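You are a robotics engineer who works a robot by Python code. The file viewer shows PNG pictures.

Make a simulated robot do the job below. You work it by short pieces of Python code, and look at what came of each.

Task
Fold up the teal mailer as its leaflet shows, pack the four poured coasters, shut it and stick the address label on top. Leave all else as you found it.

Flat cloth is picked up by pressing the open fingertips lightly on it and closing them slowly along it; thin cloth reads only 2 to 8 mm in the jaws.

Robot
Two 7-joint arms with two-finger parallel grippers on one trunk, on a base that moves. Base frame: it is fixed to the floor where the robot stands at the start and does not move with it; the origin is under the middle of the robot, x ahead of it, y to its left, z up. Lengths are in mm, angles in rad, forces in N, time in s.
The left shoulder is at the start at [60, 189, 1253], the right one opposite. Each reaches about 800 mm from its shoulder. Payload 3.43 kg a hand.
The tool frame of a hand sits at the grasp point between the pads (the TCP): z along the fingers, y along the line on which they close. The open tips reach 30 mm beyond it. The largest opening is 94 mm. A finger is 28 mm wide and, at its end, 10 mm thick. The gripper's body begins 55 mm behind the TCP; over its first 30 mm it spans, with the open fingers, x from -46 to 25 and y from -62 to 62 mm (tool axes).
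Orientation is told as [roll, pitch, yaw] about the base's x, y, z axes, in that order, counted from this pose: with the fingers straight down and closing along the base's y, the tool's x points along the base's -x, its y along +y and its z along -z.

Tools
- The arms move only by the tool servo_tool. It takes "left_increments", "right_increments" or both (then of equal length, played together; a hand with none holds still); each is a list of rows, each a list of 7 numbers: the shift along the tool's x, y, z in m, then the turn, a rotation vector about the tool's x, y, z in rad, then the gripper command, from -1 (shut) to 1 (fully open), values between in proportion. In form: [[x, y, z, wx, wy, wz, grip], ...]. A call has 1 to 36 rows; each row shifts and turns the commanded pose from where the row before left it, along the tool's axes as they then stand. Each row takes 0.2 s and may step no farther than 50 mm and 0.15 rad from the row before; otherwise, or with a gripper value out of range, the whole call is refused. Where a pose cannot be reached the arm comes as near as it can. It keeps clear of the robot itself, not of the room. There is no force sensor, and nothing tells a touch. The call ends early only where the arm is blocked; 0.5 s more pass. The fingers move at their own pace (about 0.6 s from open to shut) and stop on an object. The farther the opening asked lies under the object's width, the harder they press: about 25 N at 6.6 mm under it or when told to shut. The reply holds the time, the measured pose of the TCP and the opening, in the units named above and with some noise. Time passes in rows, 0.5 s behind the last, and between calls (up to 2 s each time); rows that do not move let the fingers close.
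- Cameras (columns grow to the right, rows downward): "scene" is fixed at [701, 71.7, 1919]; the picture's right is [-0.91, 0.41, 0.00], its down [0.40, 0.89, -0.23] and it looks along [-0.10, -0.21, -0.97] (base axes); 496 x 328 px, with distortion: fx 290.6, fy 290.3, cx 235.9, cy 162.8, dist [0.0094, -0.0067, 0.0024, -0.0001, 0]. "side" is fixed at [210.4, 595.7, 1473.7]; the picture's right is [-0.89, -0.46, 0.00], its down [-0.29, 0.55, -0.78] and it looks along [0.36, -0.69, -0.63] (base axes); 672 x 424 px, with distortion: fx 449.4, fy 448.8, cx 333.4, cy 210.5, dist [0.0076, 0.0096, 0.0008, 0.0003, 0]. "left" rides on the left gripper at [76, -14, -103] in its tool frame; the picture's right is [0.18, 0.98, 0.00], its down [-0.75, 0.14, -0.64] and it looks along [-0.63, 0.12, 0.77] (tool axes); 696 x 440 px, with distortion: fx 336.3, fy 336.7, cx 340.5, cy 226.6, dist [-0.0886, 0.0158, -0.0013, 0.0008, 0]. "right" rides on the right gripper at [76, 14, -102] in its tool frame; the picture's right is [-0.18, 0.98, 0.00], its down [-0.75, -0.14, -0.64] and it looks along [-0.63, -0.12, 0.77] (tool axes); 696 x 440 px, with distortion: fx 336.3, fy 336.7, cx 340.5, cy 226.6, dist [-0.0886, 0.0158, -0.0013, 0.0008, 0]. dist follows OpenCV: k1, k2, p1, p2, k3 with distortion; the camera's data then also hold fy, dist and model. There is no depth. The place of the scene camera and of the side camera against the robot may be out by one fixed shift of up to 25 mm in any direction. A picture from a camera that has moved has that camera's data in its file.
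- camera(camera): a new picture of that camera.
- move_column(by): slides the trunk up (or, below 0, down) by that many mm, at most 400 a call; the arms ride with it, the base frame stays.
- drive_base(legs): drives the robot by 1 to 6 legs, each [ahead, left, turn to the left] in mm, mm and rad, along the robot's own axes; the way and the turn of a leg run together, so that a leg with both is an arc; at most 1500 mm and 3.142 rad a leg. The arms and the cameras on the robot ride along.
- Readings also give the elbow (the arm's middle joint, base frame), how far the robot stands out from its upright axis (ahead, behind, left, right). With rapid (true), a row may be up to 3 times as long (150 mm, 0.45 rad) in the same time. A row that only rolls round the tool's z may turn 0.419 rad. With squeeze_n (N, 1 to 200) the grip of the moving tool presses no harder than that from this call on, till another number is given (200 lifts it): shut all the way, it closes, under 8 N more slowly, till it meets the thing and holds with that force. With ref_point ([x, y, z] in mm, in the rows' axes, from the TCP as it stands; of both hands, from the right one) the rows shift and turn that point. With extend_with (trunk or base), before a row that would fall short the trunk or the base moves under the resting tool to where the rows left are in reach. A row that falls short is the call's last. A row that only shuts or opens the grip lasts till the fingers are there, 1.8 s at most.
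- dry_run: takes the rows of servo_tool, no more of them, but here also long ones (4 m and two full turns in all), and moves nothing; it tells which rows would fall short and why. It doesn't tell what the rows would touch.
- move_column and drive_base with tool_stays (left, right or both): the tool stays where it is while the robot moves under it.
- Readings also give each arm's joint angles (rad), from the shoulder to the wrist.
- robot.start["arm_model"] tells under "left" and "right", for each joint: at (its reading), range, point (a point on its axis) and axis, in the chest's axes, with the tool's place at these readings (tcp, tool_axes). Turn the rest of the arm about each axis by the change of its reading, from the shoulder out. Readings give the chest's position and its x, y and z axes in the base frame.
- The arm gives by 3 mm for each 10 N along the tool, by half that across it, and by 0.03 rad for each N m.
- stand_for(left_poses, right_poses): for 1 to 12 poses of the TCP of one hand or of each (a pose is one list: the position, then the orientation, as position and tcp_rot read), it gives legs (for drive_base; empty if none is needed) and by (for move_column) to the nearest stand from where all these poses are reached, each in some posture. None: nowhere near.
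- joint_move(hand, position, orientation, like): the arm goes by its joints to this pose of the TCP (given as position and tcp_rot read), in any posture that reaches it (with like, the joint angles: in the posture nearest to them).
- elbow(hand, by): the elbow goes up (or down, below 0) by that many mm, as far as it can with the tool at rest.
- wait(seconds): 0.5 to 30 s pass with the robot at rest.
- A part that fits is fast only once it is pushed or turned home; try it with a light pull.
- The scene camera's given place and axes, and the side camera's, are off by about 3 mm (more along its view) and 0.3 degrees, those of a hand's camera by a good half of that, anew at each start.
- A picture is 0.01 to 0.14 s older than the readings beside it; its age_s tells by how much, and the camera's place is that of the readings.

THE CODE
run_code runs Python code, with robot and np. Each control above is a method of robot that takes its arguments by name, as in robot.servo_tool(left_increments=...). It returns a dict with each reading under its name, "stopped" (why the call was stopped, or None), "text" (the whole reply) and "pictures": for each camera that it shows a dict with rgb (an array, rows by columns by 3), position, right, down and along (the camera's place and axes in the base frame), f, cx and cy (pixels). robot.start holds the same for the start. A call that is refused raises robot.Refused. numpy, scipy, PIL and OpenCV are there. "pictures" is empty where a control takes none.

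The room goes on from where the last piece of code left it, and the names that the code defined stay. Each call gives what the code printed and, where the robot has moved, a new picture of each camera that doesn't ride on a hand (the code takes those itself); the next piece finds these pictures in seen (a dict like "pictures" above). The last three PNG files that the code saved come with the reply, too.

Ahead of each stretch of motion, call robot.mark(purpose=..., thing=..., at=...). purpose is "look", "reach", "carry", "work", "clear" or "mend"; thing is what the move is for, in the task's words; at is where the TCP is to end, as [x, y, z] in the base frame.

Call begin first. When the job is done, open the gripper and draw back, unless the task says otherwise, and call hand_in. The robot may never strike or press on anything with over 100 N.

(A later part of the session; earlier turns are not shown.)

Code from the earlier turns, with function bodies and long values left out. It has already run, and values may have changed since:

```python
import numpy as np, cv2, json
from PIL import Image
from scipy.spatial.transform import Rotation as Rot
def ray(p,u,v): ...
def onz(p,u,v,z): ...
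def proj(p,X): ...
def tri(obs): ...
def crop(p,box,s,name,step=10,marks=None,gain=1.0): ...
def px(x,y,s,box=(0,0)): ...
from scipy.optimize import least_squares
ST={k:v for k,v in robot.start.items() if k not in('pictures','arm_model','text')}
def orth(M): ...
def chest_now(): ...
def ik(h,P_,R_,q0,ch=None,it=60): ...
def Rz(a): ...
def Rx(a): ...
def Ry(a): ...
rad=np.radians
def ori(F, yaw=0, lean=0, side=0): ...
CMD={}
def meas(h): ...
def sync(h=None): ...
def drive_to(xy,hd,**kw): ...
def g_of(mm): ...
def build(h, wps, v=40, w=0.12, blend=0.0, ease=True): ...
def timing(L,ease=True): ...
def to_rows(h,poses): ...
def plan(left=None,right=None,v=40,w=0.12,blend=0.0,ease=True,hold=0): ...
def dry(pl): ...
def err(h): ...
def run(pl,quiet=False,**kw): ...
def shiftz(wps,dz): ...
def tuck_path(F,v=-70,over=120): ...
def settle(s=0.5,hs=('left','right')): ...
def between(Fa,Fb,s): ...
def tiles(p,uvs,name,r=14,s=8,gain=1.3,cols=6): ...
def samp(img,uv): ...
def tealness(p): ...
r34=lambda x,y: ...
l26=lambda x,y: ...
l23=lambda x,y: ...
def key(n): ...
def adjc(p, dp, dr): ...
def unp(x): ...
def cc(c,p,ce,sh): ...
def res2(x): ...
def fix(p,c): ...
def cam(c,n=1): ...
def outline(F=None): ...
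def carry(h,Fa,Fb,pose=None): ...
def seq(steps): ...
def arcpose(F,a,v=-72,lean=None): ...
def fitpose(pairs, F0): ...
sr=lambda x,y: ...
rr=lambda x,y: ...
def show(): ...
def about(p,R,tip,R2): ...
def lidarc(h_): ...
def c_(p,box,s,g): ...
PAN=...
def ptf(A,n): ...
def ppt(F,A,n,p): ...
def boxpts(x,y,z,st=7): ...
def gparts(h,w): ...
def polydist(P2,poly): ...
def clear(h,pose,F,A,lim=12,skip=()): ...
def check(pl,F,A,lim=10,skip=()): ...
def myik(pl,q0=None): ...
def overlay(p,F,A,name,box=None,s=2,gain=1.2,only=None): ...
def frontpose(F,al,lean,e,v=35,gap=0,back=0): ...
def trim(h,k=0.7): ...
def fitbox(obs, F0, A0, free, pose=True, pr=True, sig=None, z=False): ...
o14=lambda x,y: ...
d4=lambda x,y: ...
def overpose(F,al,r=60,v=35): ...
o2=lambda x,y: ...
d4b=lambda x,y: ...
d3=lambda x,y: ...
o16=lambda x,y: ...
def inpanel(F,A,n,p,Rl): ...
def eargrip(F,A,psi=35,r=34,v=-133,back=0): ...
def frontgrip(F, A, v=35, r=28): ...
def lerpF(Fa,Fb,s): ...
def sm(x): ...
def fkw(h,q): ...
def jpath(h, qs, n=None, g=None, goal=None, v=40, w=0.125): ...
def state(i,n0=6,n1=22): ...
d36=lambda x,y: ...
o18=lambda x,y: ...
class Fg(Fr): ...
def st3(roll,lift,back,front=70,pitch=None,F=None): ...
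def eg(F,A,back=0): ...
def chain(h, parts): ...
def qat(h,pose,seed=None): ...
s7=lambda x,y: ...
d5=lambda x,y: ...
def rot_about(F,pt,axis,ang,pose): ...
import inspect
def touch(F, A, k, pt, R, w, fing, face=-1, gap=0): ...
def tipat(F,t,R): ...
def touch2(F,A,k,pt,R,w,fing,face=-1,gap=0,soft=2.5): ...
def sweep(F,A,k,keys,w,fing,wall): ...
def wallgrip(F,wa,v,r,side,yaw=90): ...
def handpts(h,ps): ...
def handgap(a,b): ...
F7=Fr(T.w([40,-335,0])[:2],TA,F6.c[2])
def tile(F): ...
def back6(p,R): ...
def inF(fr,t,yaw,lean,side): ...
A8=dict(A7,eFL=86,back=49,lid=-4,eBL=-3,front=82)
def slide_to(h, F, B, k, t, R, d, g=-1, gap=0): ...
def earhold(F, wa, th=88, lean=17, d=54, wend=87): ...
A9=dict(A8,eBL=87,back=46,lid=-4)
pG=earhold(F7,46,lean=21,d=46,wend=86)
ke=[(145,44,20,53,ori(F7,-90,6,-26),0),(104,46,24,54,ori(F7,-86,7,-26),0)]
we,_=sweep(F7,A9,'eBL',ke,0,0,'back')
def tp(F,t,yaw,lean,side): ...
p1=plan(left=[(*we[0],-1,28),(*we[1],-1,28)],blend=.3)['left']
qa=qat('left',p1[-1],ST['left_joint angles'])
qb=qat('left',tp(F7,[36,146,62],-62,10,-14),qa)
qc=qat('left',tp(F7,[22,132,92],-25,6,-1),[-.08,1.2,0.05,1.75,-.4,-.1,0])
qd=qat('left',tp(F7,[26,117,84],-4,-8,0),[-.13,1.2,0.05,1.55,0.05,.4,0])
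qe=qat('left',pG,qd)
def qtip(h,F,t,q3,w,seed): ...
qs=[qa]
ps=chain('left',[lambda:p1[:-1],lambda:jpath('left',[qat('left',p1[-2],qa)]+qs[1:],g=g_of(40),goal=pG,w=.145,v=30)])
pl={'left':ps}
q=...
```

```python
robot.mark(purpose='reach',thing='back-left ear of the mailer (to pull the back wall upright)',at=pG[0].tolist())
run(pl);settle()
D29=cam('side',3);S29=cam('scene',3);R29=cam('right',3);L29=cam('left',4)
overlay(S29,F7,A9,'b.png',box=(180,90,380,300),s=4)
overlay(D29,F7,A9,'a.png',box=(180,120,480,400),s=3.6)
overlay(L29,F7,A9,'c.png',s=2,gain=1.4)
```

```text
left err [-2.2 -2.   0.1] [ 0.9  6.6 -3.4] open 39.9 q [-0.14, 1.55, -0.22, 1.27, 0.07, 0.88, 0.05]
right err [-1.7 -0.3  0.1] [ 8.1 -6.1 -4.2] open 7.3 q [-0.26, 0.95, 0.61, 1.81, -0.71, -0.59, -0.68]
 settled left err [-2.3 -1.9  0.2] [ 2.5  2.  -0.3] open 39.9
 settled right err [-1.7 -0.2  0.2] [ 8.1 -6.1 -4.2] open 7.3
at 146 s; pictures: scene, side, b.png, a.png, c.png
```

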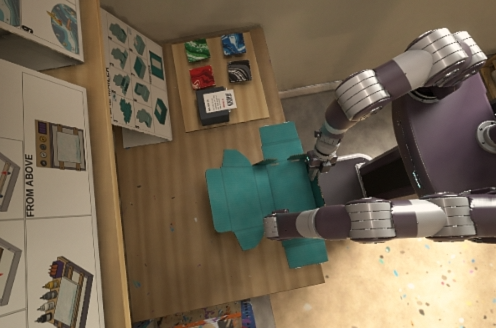

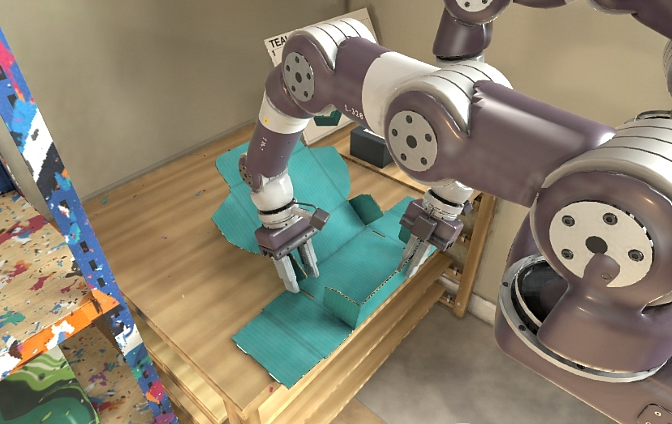

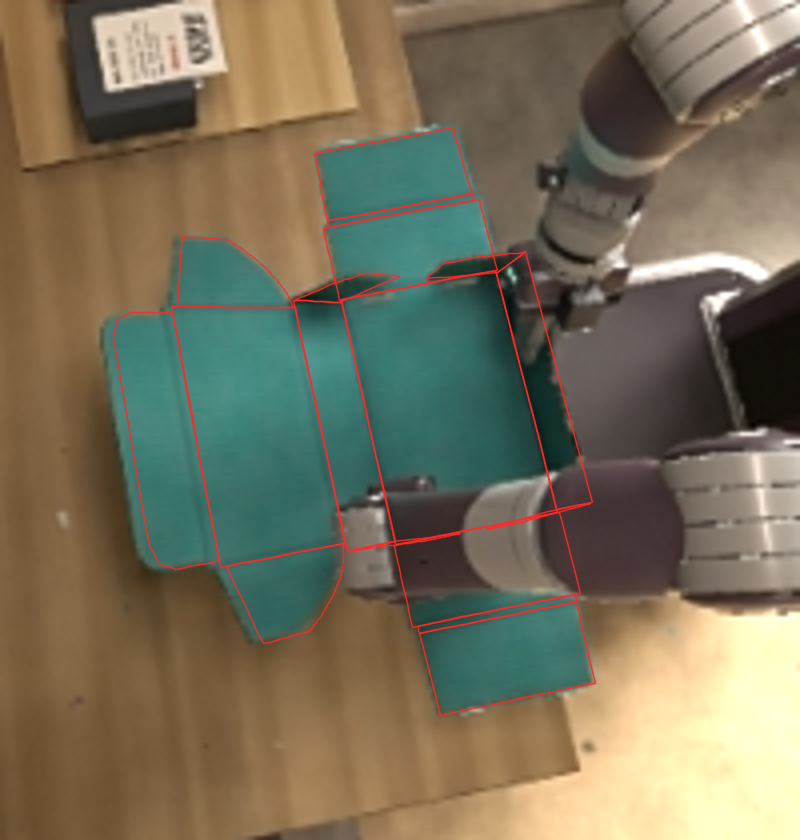

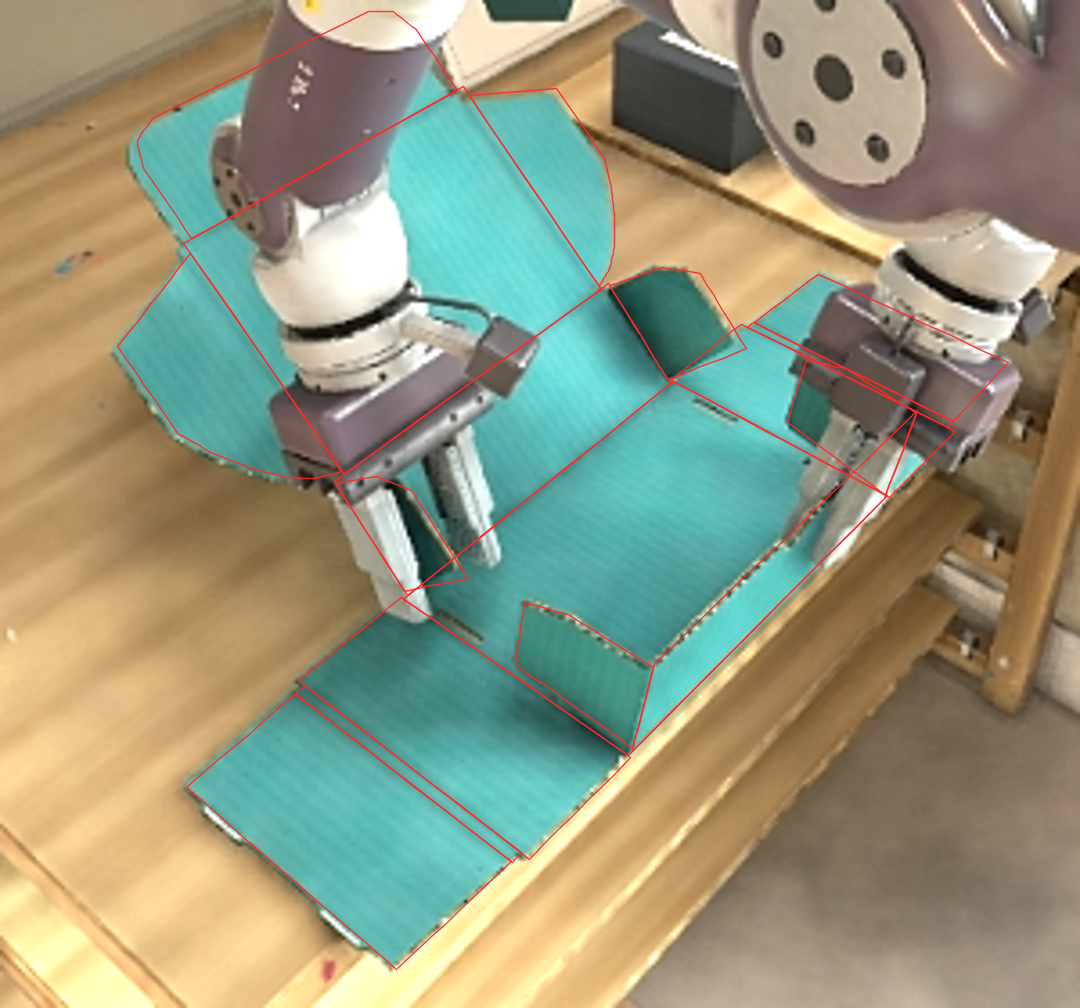

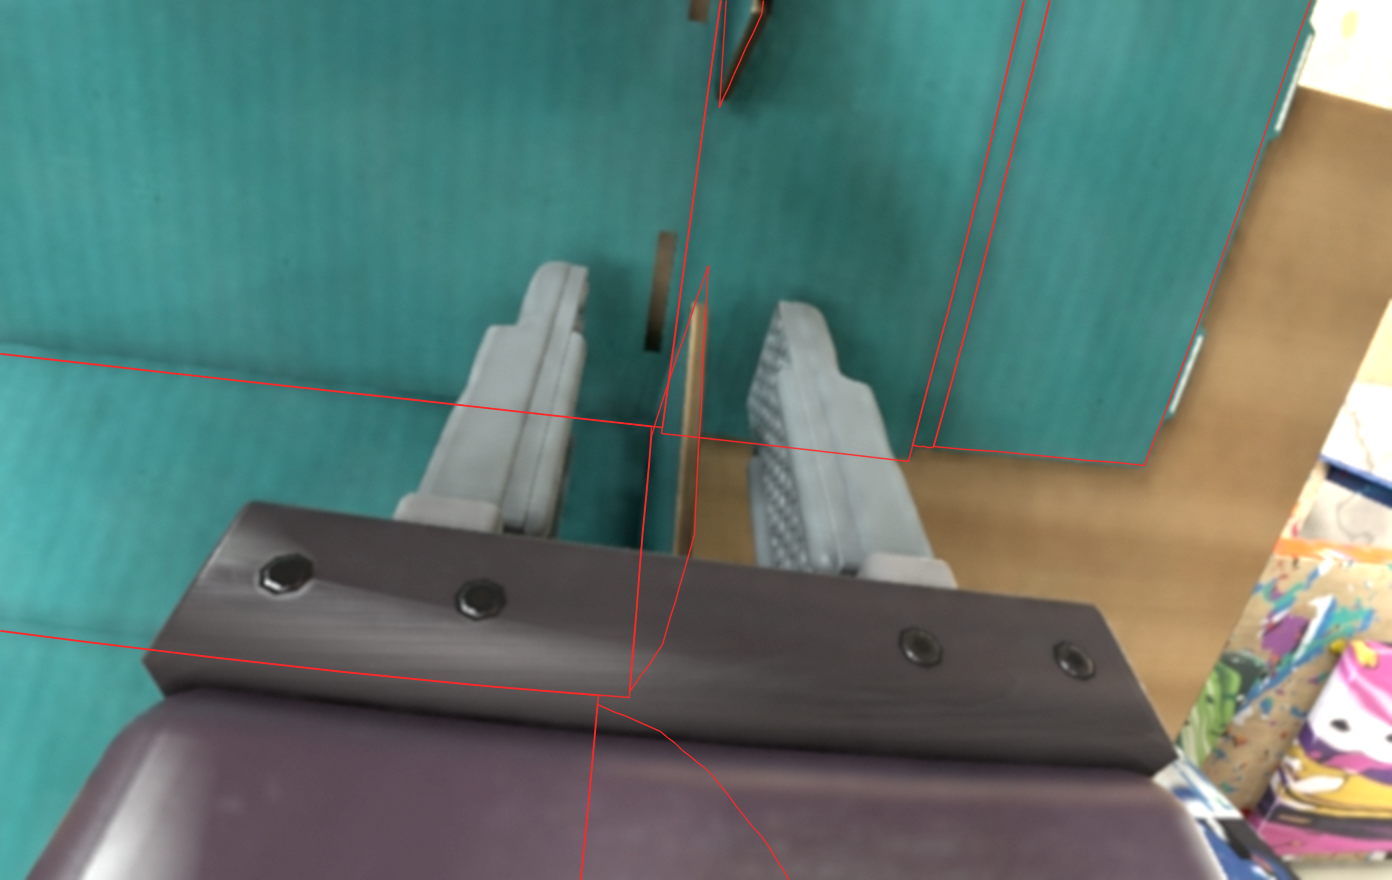

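```python
crop(L29,(300,0,420,290),4,'a.png',gain=1.6)
crop(D29,(200,180,400,310),6,'b.png',gain=1.1)
for wa in(42,44,46): print(wa,proj(L29,ppt(F7,dict(A9,back=wa),'eBL',[79.3,186.2,-.9])),proj(D29,ppt(F7,dict(A9,back=wa),'eBL',[79.3,186.2,-.9])),proj(D29,ppt(F7,dict(A9,back=wa),'eBR',[[79.3,-186.2,-.9],[131.2,-186.2,-.9]])).ravel(),proj(D29,ppt(F7,dict(A9,back=wa),'lid',[149,-106.8,0])))
for uv in[(329.5,116),(338,117),(322,175),(329.5,175.5),(344,10),(353,10.5)]: print(F7.l(onz(L29,uv,F7.c[2])))
```

```text
42 [[355.3 143.9]] [[307.4 278.1]] [385.7 214.2 371.8 193.7] [[345.2 200.5]]
44 [[355.6 138.1]] [[308.3 279.3]] [386.4 215.2 373.  194.4] [[345.8 200.2]]
46 [[356.  132.5]] [[309.  280.4]] [387.1 216.2 374.2 195.2] [[346.5 199.8]]
Traceback (most recent call last):
  File "code94", line 4, in <module>
    for uv in[(329.5,116),(338,117),(322,175),(329.5,175.5),(344,10),(353,10.5)]: print(F7.l(onz(L29,uv,F7.c[2])))
                                                                                             ~~~^^^^^^^^^^^^^^^^
TypeError: onz() missing 1 required positional argument: 'z'
at 146 s; pictures: a.png, b.png
```

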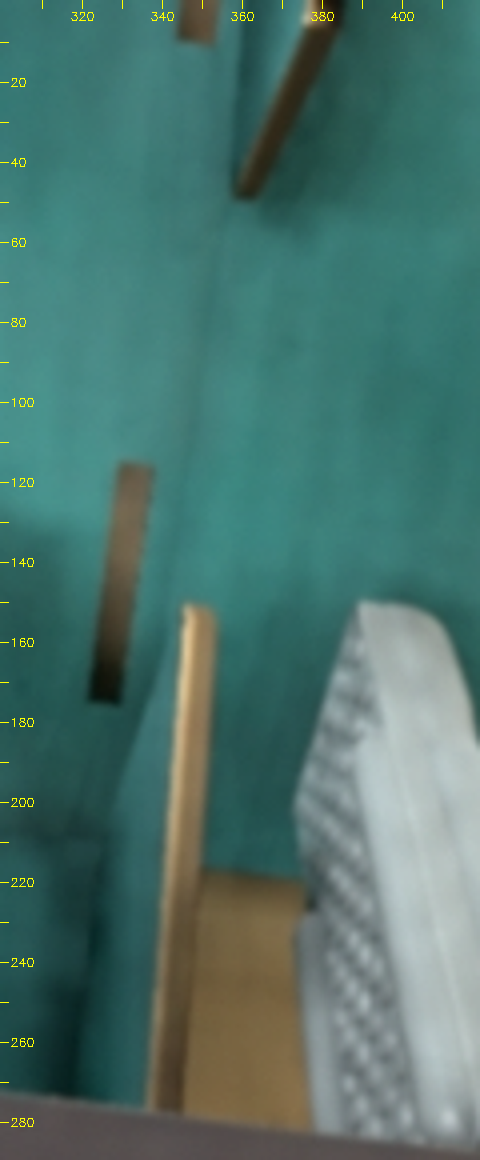

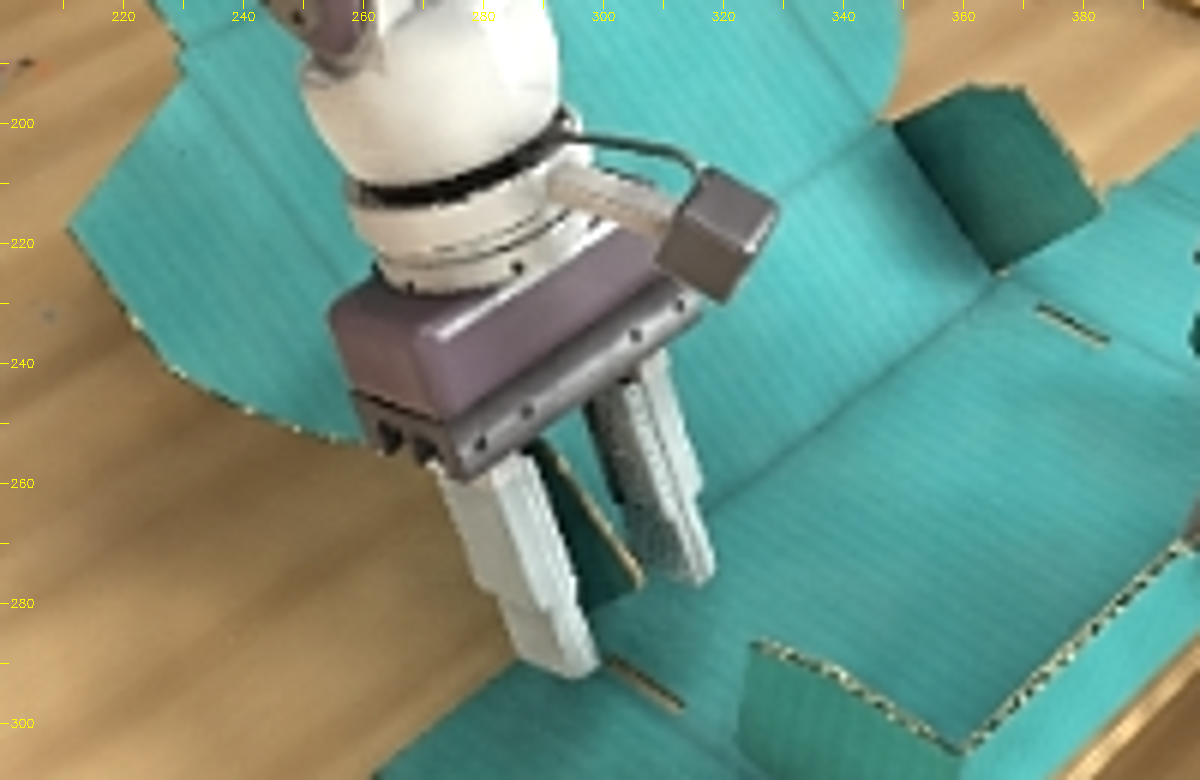

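```python
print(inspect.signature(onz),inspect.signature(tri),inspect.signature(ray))
for uv in[(329.5,115),(338,116),(322,175),(329.5,175.5),(344,10),(353,10.5)]: print(F7.l(onz(L29,*uv,F7.c[2])))
def tri2(obs):
    f=lambda X:np.concatenate([proj(p,X)[0]-uv for p,uv in obs]);s=least_squares(f,F7.w([0,0,30]));return s.x,s.fun.round(1)
X,r=tri2([(L29,(350,151)),(D29,(306.5,277.5))]);print('eBL tip',F7.l(X),r);x=F7.l(X);print('radius',np.hypot(x[0]-76.3,x[2]),'angle',np.degrees(np.arctan2(x[2],x[0]-76.3))-90)
X,r=tri2([(L29,(361.5,49)),(D29,(323,302))]);print('eFL tip',F7.l(X),r);x=F7.l(X);print('radius',np.hypot(x[0]+76.3,x[2]),'angle',np.degrees(np.arctan2(x[2],x[0]+76.3)))
X,r=tri2([(L29,(380,5)),(D29,(325.3,286.5))]);print('eFL top',F7.l(X),r)
crop(S29,(200,140,330,270),8,'a.png',gain=1.3)
```

```text
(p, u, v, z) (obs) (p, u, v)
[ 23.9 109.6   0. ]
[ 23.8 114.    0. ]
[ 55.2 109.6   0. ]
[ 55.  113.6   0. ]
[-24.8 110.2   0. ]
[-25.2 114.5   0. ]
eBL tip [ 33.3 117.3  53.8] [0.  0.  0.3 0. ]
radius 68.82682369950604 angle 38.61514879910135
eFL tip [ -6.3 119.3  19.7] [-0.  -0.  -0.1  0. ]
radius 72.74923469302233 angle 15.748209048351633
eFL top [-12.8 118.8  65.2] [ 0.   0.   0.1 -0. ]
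at 146 s; pictures: a.png
```

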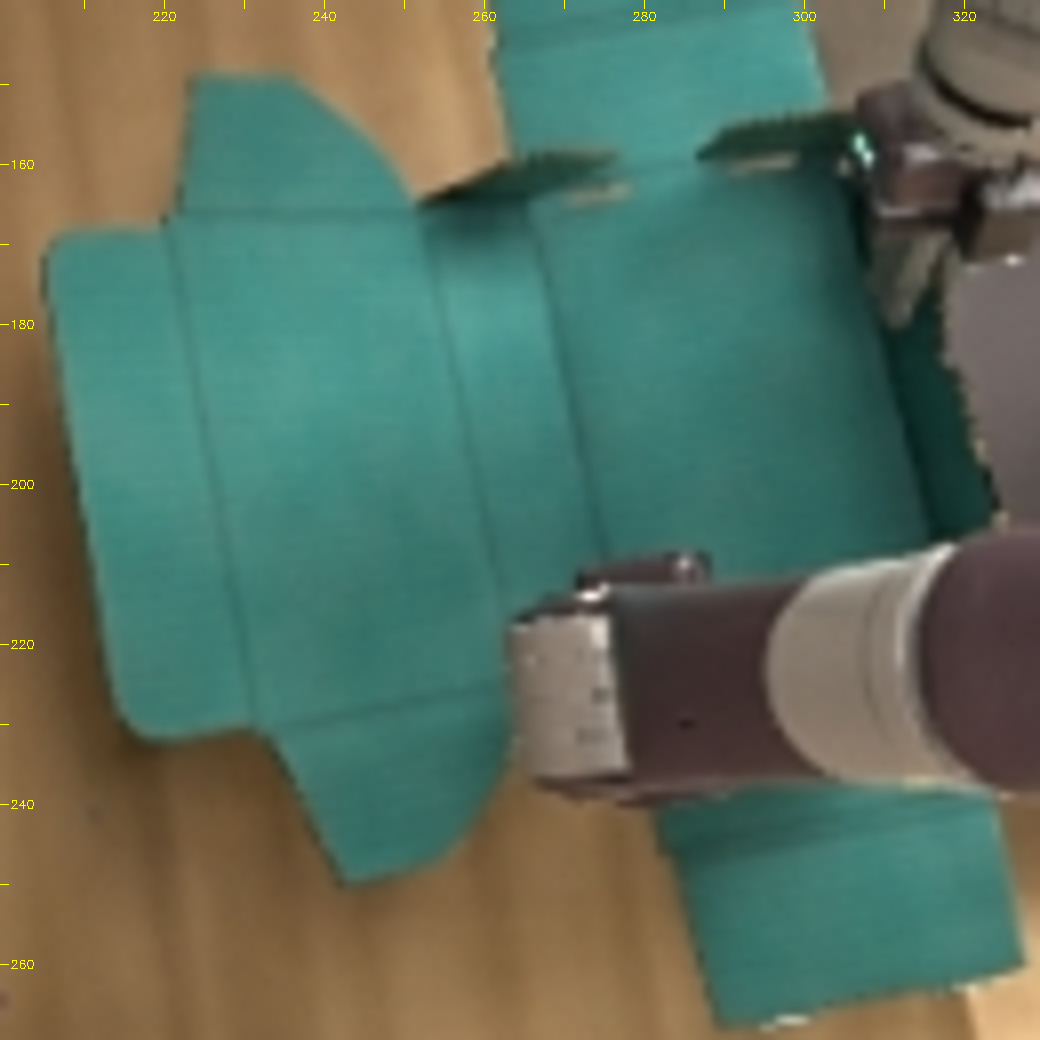

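```python
b=(200,140);s=8
obs=[(S29,'back',((149,-114),(149,114)),px(447,330,s,b)),(S29,'back',((149,-114),(149,114)),px(478,500,s,b)),(S29,'back',((149,-114),(149,114)),px(428,232,s,b)),
(S29,'lid',((297.3,-100),(297.3,100)),px(183,300,s,b)),(S29,'lid',((297.3,-100),(297.3,100)),px(240,640,s,b)),(S29,'dL',(268,170.3),px(340,885,s,b)),(S29,'dR',(268,-170.3),px(192,75,s,b)),
(D29,'dL',(268,170.3),(210.3,217.5)),(D29,'lid',(149,-106.8),(346,199.5)),(D29,'back',((149,-114),(149,114)),(333,208.3)),(D29,'back',(147.5,-114),(348.5,200.5))]
_,Ax=fitbox(obs,F7,A9,['back','lid','dL','dR'],pose=False)
for wa in(43,45):
    B=dict(A9,back=wa)
    for k,p_,uvs in(('eBL',D29,[(306.5,277.5),(291,253.5)]),('eBR',D29,[(383,214.5),(369.5,194),(361,193.7),(348.5,200.5),(366,225)])):
        Rk,tk=ptf(B,k)
        for uv in uvs:
            f=lambda x:proj(p_,ppt(F7,B,k,[x[0],x[1],-.9]))[0]-uv;print(wa,k,least_squares(f,[100,150*(1 if k[2]=='L' else -1)]).x-[76.3,114*(1 if k[2]=='L' else -1)])
```

```text
shift [0. 0. 0.] turn 0.0 {'back': 43.2, 'lid': -4.2, 'dL': -2.8, 'dR': 0.1} res [ 0.1  0.8 -0.1 -0.3  0.4  0.5  0.6  0.2  0.4 -0.   0.5 -0.4  0.8  0.9 -0.5 -1.1] T [  40.  -335.     1.9] 0.0
43 eBL [ 5.9 70.4]
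43 eBL [57.1 73. ]
43 eBR [  6.3 -64.9]
43 eBR [ 58.  -65.1]
43 eBR [ 67.6 -44. ]
43 eBR [68.4  1.6]
43 eBR [ 1.9 -1.7]
45 eBL [ 8.3 70.1]
45 eBL [59.6 70.7]
45 eBR [  8.6 -64.7]
45 eBR [ 60.3 -63.2]
45 eBR [ 69.1 -41.8]
45 eBR [68.4  3.9]
45 eBR [ 2.  -1.6]
at 146 s; pictures: none, as the robot has not moved
```

```python
A9.update(back=43.2,lid=-4.2,eBR=89)
for k in('eFL','eBL','eFR','eBR'):
    su=1 if k[1]=='B' else -1;sv=1 if k[2]=='L' else -1
    PAN[k]=(*PAN[k][:3],[(su*(76.3+r),sv*(114+d)) for r,d in((2.5,0),(6.5,70.5),(57,71),(67.6,47),(70,0))])
pG2=earhold(F7,43.2,lean=23,d=43,wend=86.5);pm,Rm=meas('left')
print('tip now',F7.l(pm+Rm[:,2]*29.5),'wanted',F7.l(pG2[0]+pG2[1][:,2]*29.5),qat('left',pG2).round(2))
e=err('left')[0];tgt=(pG2[0]-e*.5,pG2[1])
robot.mark(purpose='reach',thing='back-left ear of the mailer',at=pG2[0].tolist())
run({'left':[(*tgt,g_of(22)),(*tgt,-1),(*tgt,-1)]})
pm,Rm=meas('left');t=F7.l(pm+Rm[:,2]*29.5);print('tip',t)
for wa in(80,83,86,89):
    p,R=rot_about(F7,[76.3,0,-.9],[0,-1,0],wa-43.2,(pm,Rm));print(wa,clear('left',(p,R,g_of(7)),F7,dict(A9,back=wa,eBL=88,lid=0),12,skip=('eBL','table')))
```

```text
tip now [ 45.2 114.2  31.3] wanted [ 51.2 116.4  31.2] [-0.1  1.6 -0.2  1.2  0.1  0.9  0.1]
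left err [-0.2 -1.6  0.5] [-2.8 11.1  1.8] open 6.3 q [-0.13, 1.59, -0.24, 1.19, 0.07, 0.96, 0.05]
right err [ 0.1  1.  -0.1] [ 5.  -6.4 -7.6] open 7.3 q [-0.26, 0.95, 0.61, 1.8, -0.7, -0.59, -0.68]
tip [ 51.9 115.8  31.6]
80 {'f+/floor': 7.2, 'f+/oL': 6.7, 'f-/floor': 6.7, 'f-/oL': 7.8}
83 {'f+/floor': 4.7, 'f+/oL': 4.0, 'f-/floor': 3.9, 'f-/oL': 5.5}
86 {'f+/floor': 2.6, 'f+/eFL': 9.7, 'f+/oL': 1.2, 'f-/floor': 1.1, 'f-/eFL': 11.4, 'f-/oL': 3.8, 'body/eFL': 7.1, 'cam/front': 5.9}
89 {'f+/floor': 2.0, 'f+/eFL': 5.0, 'f+/oL': -0.4, 'f-/floor': -0.2, 'f-/eFL': 7.8, 'f-/oL': 3.4, 'body/eFL': 1.9, 'cam/front': 0.9, 'cam/eFL': 5.7}
at 147 s; pictures: scene, side
```

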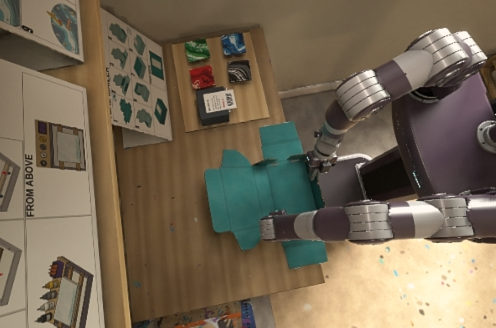

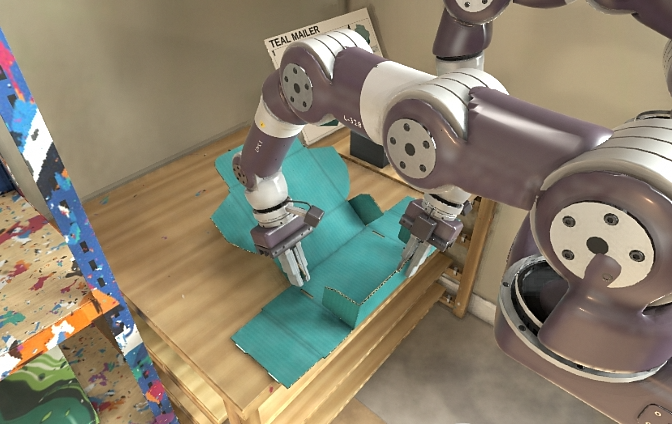

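```python
base=(pm,Rm);c0=CMD['left']
def arc(f):
    p,R=rot_about(F7,[76.3,0,-.9],[0,-1,0],f*(86.5-43.2),base);k=max(0,1-f*2)
    return p+k*(c0[0]-base[0]),Rot.from_rotvec(k*Rot.from_matrix(c0[1]@base[1].T).as_rotvec()).as_matrix()@R,-1
ps=[arc(f) for f in timing(7)]
pl={'left':ps};myik(pl);q=ST['left_joint angles']
for i,ps_ in enumerate(ps): q=qat('left',ps_,q);print(i,F7.l(ps_[0]+ps_[1][:,2]*29.5),q.round(2).tolist(),handgap(ps_,(*CMD['right'],-1)))
dry(pl)
```

```text
left min [-0.21, 1.34, -0.22, 1.3, 0.04, -0.52, -0.51] max [-0.13, 1.53, -0.11, 2.0, 0.65, 0.83, 0.08] end [-0.21, 1.4, -0.12, 2.0, 0.14, -0.52, 0.04] maxstep 0.61 bad []
0 [ 50.3 117.3  29.8] [-0.13, 1.53, -0.22, 1.3, 0.06, 0.83, 0.05] 114.9
1 [ 47.1 116.8  27. ] [-0.14, 1.45, -0.18, 1.46, 0.06, 0.61, 0.05] 106.5
2 [ 44.2 116.3  23.8] [-0.15, 1.38, -0.14, 1.59, 0.06, 0.4, 0.06] 98.1
3 [ 41.7 115.8  20.4] [-0.16, 1.34, -0.11, 1.7, 0.04, 0.2, 0.08] 90.1
4 [ 39.6 115.8  16.5] [-0.17, 1.39, -0.21, 1.86, 0.65, -0.02, -0.51] 84.1
5 [ 37.9 115.8  12.4] [-0.18, 1.38, -0.17, 1.93, 0.15, -0.22, 0.01] 81.5
6 [ 36.7 115.8   8.2] [-0.2, 1.39, -0.14, 1.98, 0.14, -0.42, 0.03] 81.7
7 [ 36.3 115.8   6.1] [-0.21, 1.4, -0.12, 2.0, 0.14, -0.52, 0.04] 81.4
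8 rows; dry: every row is in reach
at 147 s; pictures: scene, side
```

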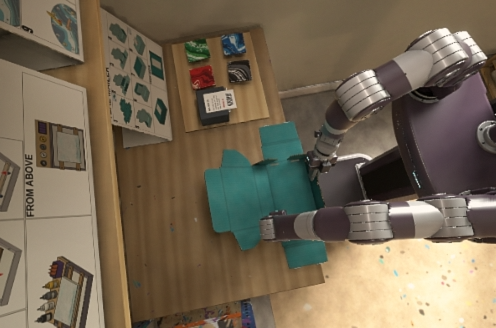

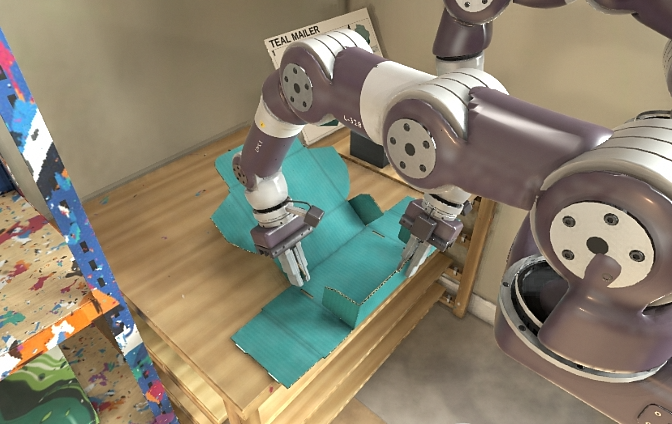

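```python
p,R,g=ps[-1];pl={'left':ps+[(p+F7.R@np.array([1,0,-5.5]),R,-1)]}
robot.mark(purpose='work',thing='back wall of the mailer (pull upright and hold)',at=pl['left'][-1][0].tolist())
run(pl);settle()
A10=dict(A9,back=86.5,lid=-1,eBL=88)
D30=cam('side',3);S30=cam('scene',3);R30=cam('right',3);L30=cam('left',4)
overlay(S30,F7,A10,'b.png',box=(180,90,380,300),s=4)
overlay(D30,F7,A10,'a.png',box=(180,60,480,400),s=3.2)
Image.fromarray(np.hstack([overlay(L30,F7,A10,None,s=1.2,gain=1.5),overlay(R30,F7,A10,None,s=1.2,gain=1.5)])).save('c.png')
p,R=meas('left');print(F7.l(p+R[:,2]*29.5),np.degrees(Rot.from_matrix(F7.R.T@R@base[1].T@F7.R).as_rotvec()))
```

```text
left err [-1.6 -1.2  6.3] [-0.8 24.4  0.5] open 6.3 q [-0.21, 0.57, 1.7, 0.47, -1.04, 0.07, 1.21]
right err [-2.  -0.2  0.2] [ 3.1 -5.2 -8.2] open 7.3 q [-0.26, 0.95, 0.61, 1.81, -0.7, -0.59, -0.67]
 settled left err [-0.1 -1.5  4.9] [ 1.  23.9  1.2] open 6.3
 settled right err [-1.5 -0.1 -0.2] [  0.8  -6.6 -14. ] open 7.3
[ 36.9 114.2   5.2] [ -0.2 -42.    0.2]
at 150 s; pictures: scene, side, b.png, a.png, c.png
```

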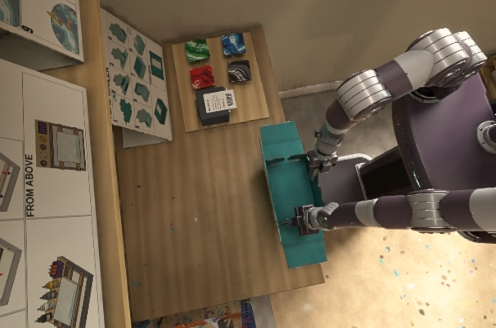

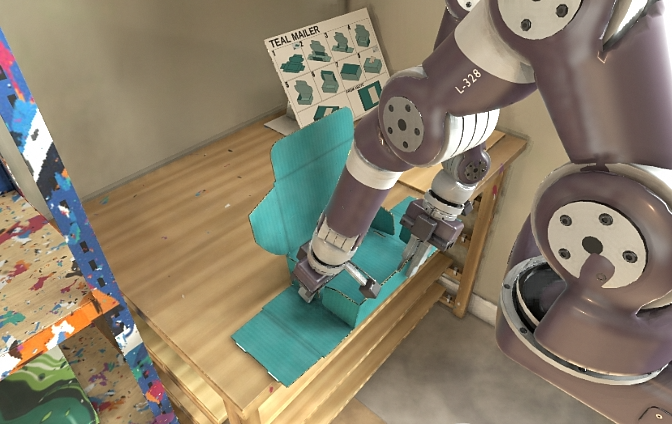

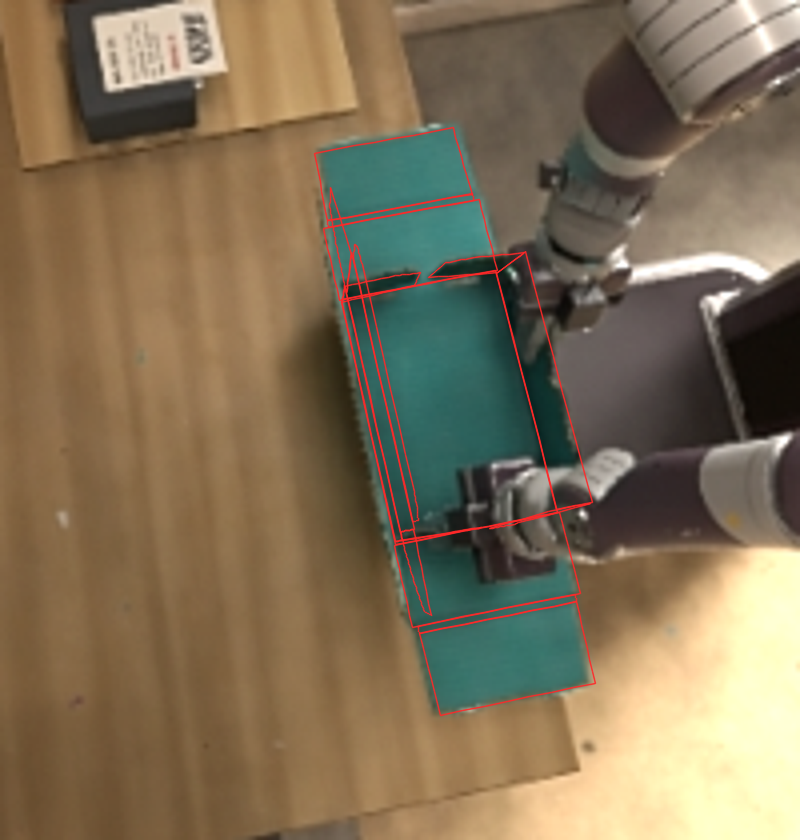

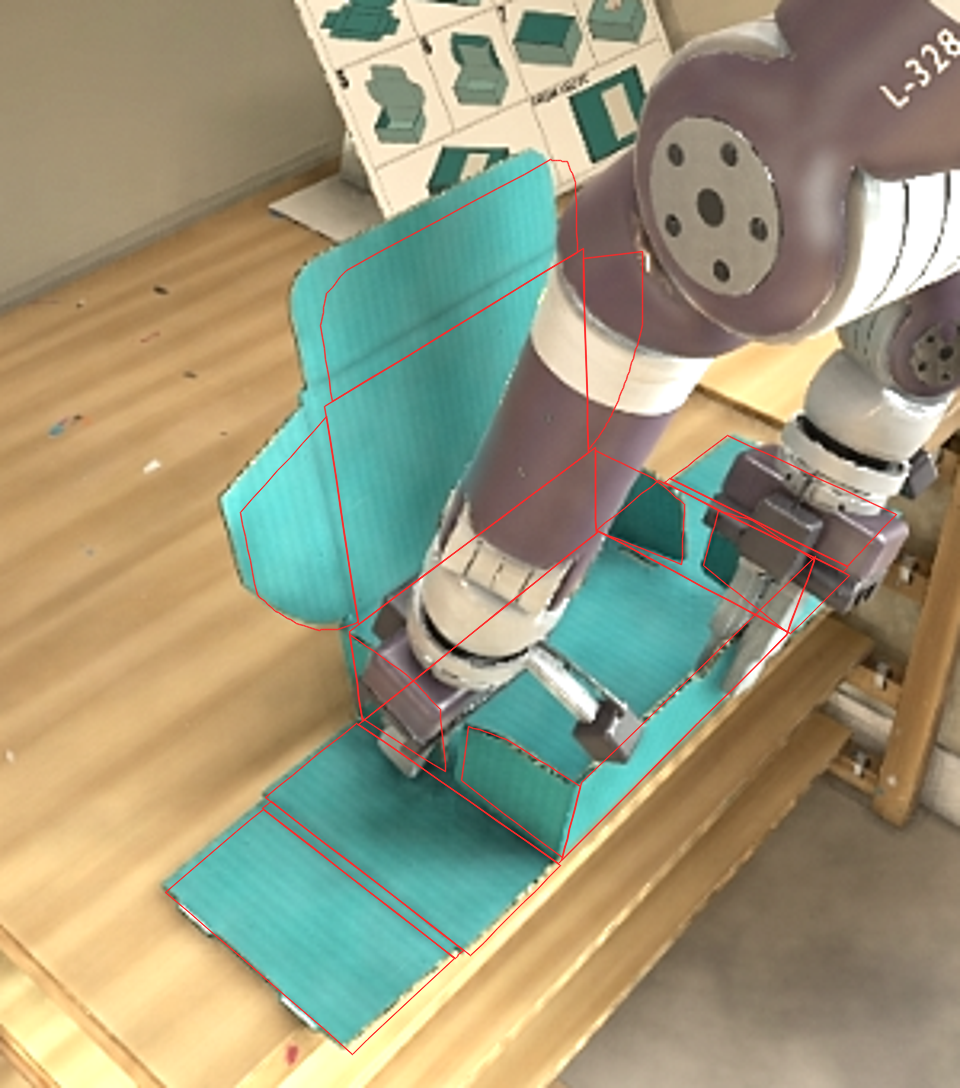

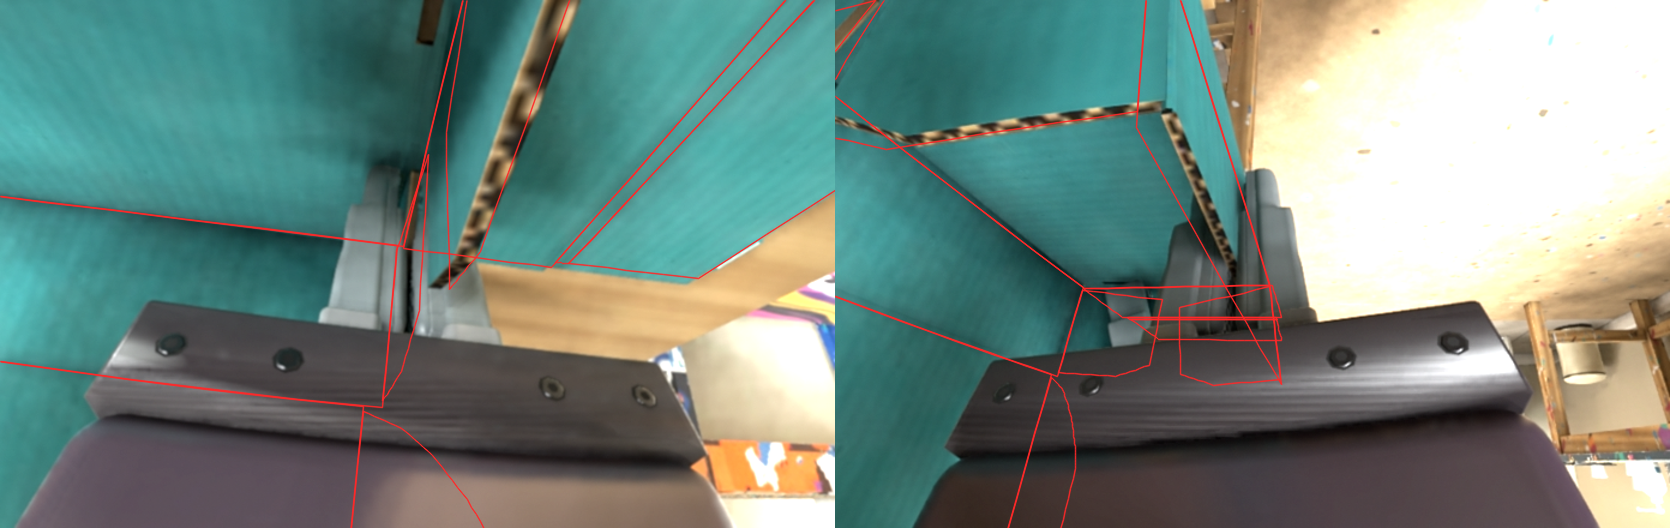

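```python
from scipy.optimize import minimize
from PIL import ImageDraw
def flap_pts(th,n=1.0):
    P=[np.array([0,-.9])];a=0;S=[];dirs=[]
    for t,L in zip(th,(73.3,6.5,75)):
        a+=t;d=np.array([-np.cos(a),np.sin(a)]);s=np.linspace(0,L,int(L/n)+2);S.append(P[-1]+s[:,None]*d);P.append(P[-1]+L*d)
    return np.array(P),np.vstack(S)
def hand2d(c,tau,w,lam=12):
    # c: middle between the finger tips (their lowest corners), boxes in (b,a) with a back from the tips
    k=np.cos(rad(lam));palm=85*k-11*np.sin(rad(lam));bx=[]
    for s in(1,-1): bx+=[(s*(w/2+5),15,5,15),(s*(w/2+6.1),(30+palm)/2,8.4,(palm-30)/2)]
    bx.append((0,palm+30,62,30));B=np.array([np.cos(tau),np.sin(tau)]);Aa=np.array([-np.sin(tau),np.cos(tau)])
    return np.array(c,float),B,Aa,np.array(bx)
def sdf(H,X):
    c,B,Aa,bx=H;Y=np.stack([(X-c)@B,(X-c)@Aa],1);q=np.abs(Y[:,None]-bx[None,:,:2])-bx[None,:,2:]
    return np.linalg.norm(np.maximum(q,0),axis=2)+np.minimum(q.max(2),0)
def simflap(keys,name='a.png',sub=25,th0=(0,0,0),r0=(0,0,0)):
    th=np.array(th0,float);r=np.array(r0,float);im=Image.new('RGB',(1500,330*((len(keys)+3)//4)),'white');dr=ImageDraw.Draw(im);keys=np.array(keys,float)
    for i,kf_ in enumerate(keys):
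        for f in (np.arange(1,sub+1)/sub if i else [1]):
            k=keys[max(i-1,0)]*(1-f)+kf_*f;H=hand2d(k[:2],rad(k[2]),k[3])
            def E(t):
                P,S=flap_pts(t);d=np.minimum(sdf(H,S).min(0)-.9,0)
                return .5*80*((t-r)**2).sum()+.065*(P[0,1]+P[1,1])/2+.065*(P[2,1]+P[3,1])/2+.5*3*(d**2).sum()+3e4*max(t[0]-rad(91),0)**2+3e4*min(t[0],0)**2+1.5*min(P[3,1]+.9*(P[3,0]<0)+2*(3<P[3,0]<7.5),0)**2
            for _ in range(3):
                th=minimize(E,th,method='L-BFGS-B',bounds=[(x-.12,x+.12) for x in th]).x;r=np.maximum(r,th/2-.03)
        P,S=flap_pts(th);d=sdf(H,S).min(0);print(i,kf_,'angles',np.degrees(th).round(0),'phi',round(np.degrees(th[1:].sum())),'end',P[3].round(0),'touch',[n_ for n_,x in zip(('Ltip','Lsh','Ttip','Tsh','body'),d) if x<1.2],'M',(80*(th-r)).round(0))
        o=np.array([250+375*(i%4),280+330*(i//4)]);tr=lambda p:tuple(o+np.array([p[0],-p[1]])*1.2)
        dr.line([tr((-200,-2)),tr((90,-2))],fill='gray');dr.line([tr((2,3)),tr((2,71))],fill='orange',width=2);dr.line([tr(p) for p in P],fill='teal',width=3);dr.text(tr((-190,215)),str(i),fill='black')
        c,B,Aa,bx=H
        for b0,a0,hb,ha in bx: dr.polygon([tr(c+B*(b0+x*hb)+Aa*(a0+y*ha)) for x,y in((1,1),(1,-1),(-1,-1),(-1,1))],outline='black')
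    im.save(name);return th,r
def ck(corner,pt,tau,w):
    # centre of the tips from a corner: 'Lo' leading outer, 'Li' leading inner, 'Ti' trailing inner
    b={'Lo':w/2+10,'Li':w/2,'Ti':-w/2}[corner];return (*(np.array(pt,float)-b*np.array([np.cos(rad(tau)),np.sin(rad(tau))])),tau,w)
keys=[ck('Lo',(-132,-30),48,0),ck('Lo',(-122,5),48,0),ck('Lo',(-100,36),47,0),ck('Lo',(-70,60),46,18),ck('Lo',(-38,78),45,36),ck('Lo',(-6,86),45,36),ck('Lo',(14,88),44,36),ck('Ti',(-3,54),40,36),ck('Ti',(-3,50),20,36),ck('Ti',(-3,38),4,34),ck('Ti',(-3,14),0,26),ck('Ti',(-3,11),0,14)]
simflap(keys)
```

```text
0 [-138.7  -37.4   48.     0. ] angles [-0. -0.  0.] phi 0 end [-155.   -1.] touch [] M [-0. -0.  0.]
1 [-128.7   -2.4   48.     0. ] angles [8. 7. 6.] phi 13 end [-149.   37.] touch ['Lsh'] M [8. 7. 7.]
2 [-106.8   28.7   47.     0. ] angles [18. 12. 11.] phi 23 end [-132.   73.] touch ['Lsh'] M [15. 11. 10.]
3 [-83.2  46.3  46.   18. ] angles [3. 3. 3.] phi 6 end [-154.   15.] touch [] M [-10.  -3.  -2.]
4 [-57.8  58.2  45.   36. ] angles [3. 3. 3.] phi 6 end [-154.   15.] touch [] M [-10.  -3.  -2.]
5 [-25.8  66.2  45.   36. ] angles [3. 3. 3.] phi 6 end [-154.   15.] touch [] M [-10.  -3.  -2.]
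6 [-6.1 68.5 44.  36. ] angles [3. 3. 3.] phi 6 end [-154.   15.] touch [] M [-10.  -3.  -2.]
7 [10.8 65.6 40.  36. ] angles [3. 3. 3.] phi 6 end [-154.   15.] touch [] M [-10.  -3.  -2.]
8 [13.9 56.2 20.  36. ] angles [3. 3. 3.] phi 6 end [-154.   15.] touch [] M [-10.  -3.  -2.]
9 [14.  39.2  4.  34. ] angles [3. 3. 3.] phi 6 end [-154.   15.] touch [] M [-10.  -3.  -2.]
10 [10. 14.  0. 26.] angles [3. 3. 3.] phi 6 end [-154.   15.] touch [] M [-10.  -3.  -2.]
11 [ 4. 11.  0. 14.] angles [3. 3. 3.] phi 6 end [-154.   15.] touch [] M [-10.  -3.  -2.]
at 150 s; pictures: a.png
```

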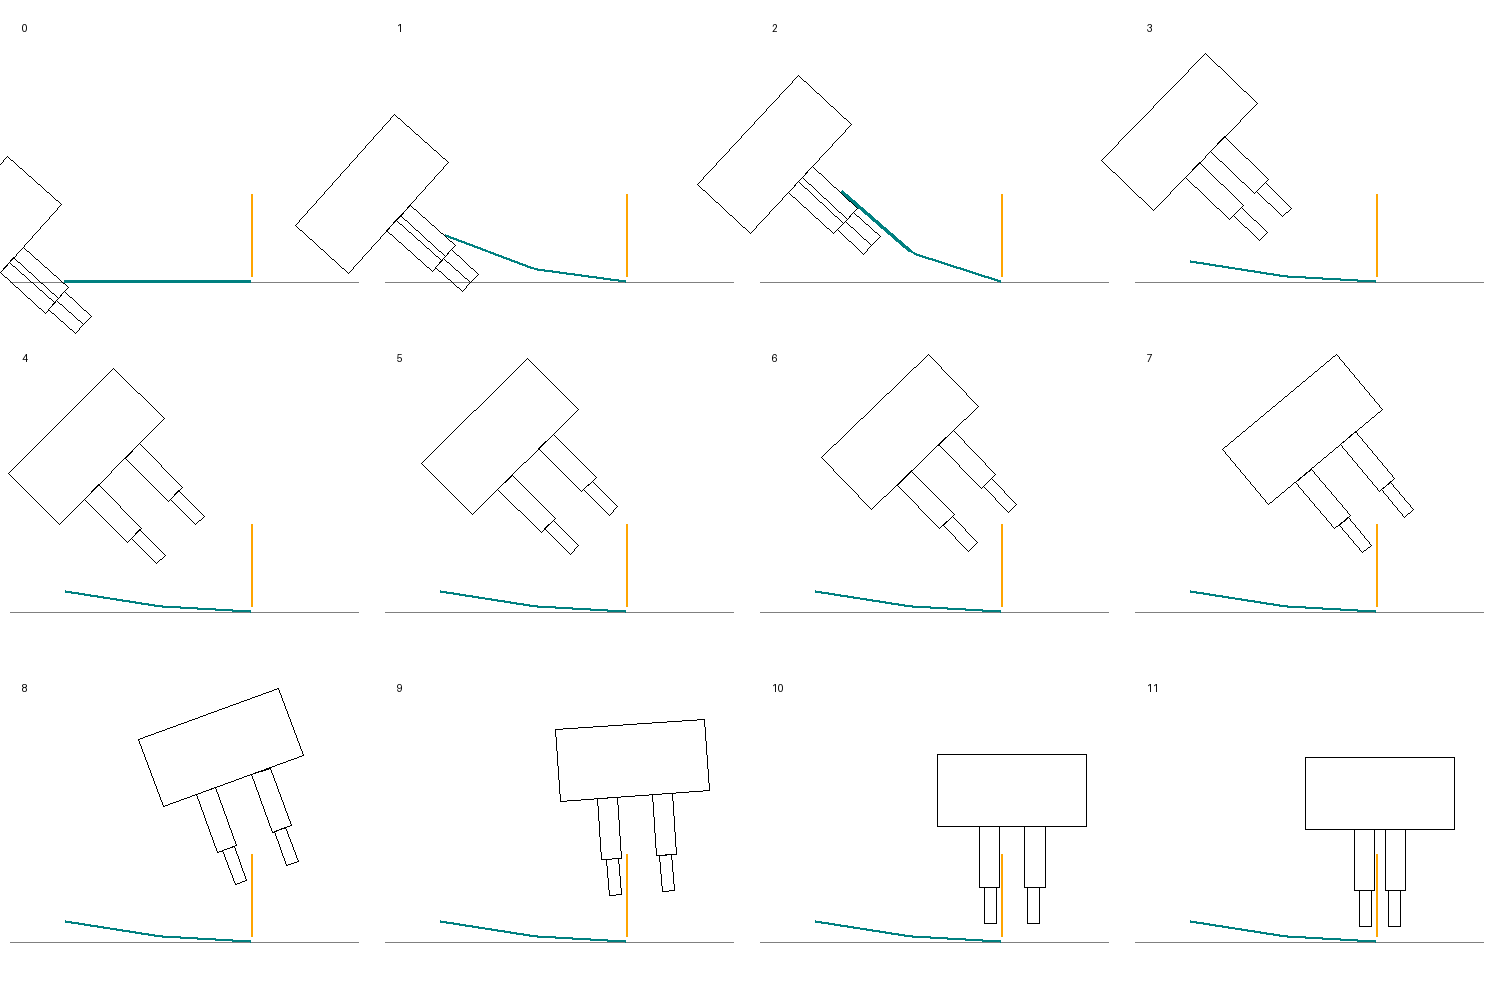

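```python
src=inspect.getsource(simflap).replace("for _ in range(3):","for _ in range(8):").replace("(x-.12,x+.12)","(x-.008,x+.008)").replace("sub=25","sub=30")
exec(src);import time;t0_=time.time()
simflap(keys);print(time.time()-t0_)
```

```text
0 [-138.7  -37.4   48.     0. ] angles [-0. -0.  0.] phi 0 end [-155.   -1.] touch [] M [-0. -0.  0.]
1 [-128.7   -2.4   48.     0. ] angles [8. 7. 6.] phi 13 end [-149.   37.] touch ['Lsh'] M [8. 7. 7.]
2 [-106.8   28.7   47.     0. ] angles [18. 12. 11.] phi 23 end [-132.   73.] touch ['Lsh'] M [15. 11. 10.]
3 [-83.2  46.3  46.   18. ] angles [38. 10.  7.] phi 17 end [-105.  111.] touch ['Ltip'] M [29.  6.  4.]
4 [-57.8  58.2  45.   36. ] angles [61. 13.  8.] phi 21 end [-46. 144.] touch ['Ltip'] M [45. 10.  5.]
5 [-25.8  66.2  45.   36. ] angles [83. 14.  9.] phi 23 end [ 13. 150.] touch ['Ltip'] M [61. 11.  6.]
6 [-6.1 68.5 44.  36. ] angles [91. 27. 18.] phi 45 end [ 58. 130.] touch ['Ltip'] M [66. 21. 15.]
7 [10.8 65.6 40.  36. ] angles [89. 53. 36.] phi 89 end [78. 79.] touch ['Ltip'] M [63. 40. 28.]
8 [13.9 56.2 20.  36. ] angles [88. 65. 52.] phi 117 end [71. 43.] touch ['Ltip'] M [62. 48. 39.]
9 [14.  39.2  4.  34. ] angles [88. 72. 72.] phi 144 end [50. 16.] touch ['Ltip', 'Tsh'] M [62. 50. 53.]
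10 [10. 14.  0. 26.] angles [90. 83. 82.] phi 165 end [26.  1.] touch ['Ltip', 'Tsh'] M [64. 59. 60.]
11 [ 4. 11.  0. 14.] angles [90. 78. 99.] phi 176 end [11. -1.] touch ['Ltip', 'Lsh', 'Tsh'] M [64. 52. 71.]
100.77491641044617
at 150 s; pictures: a.png
```

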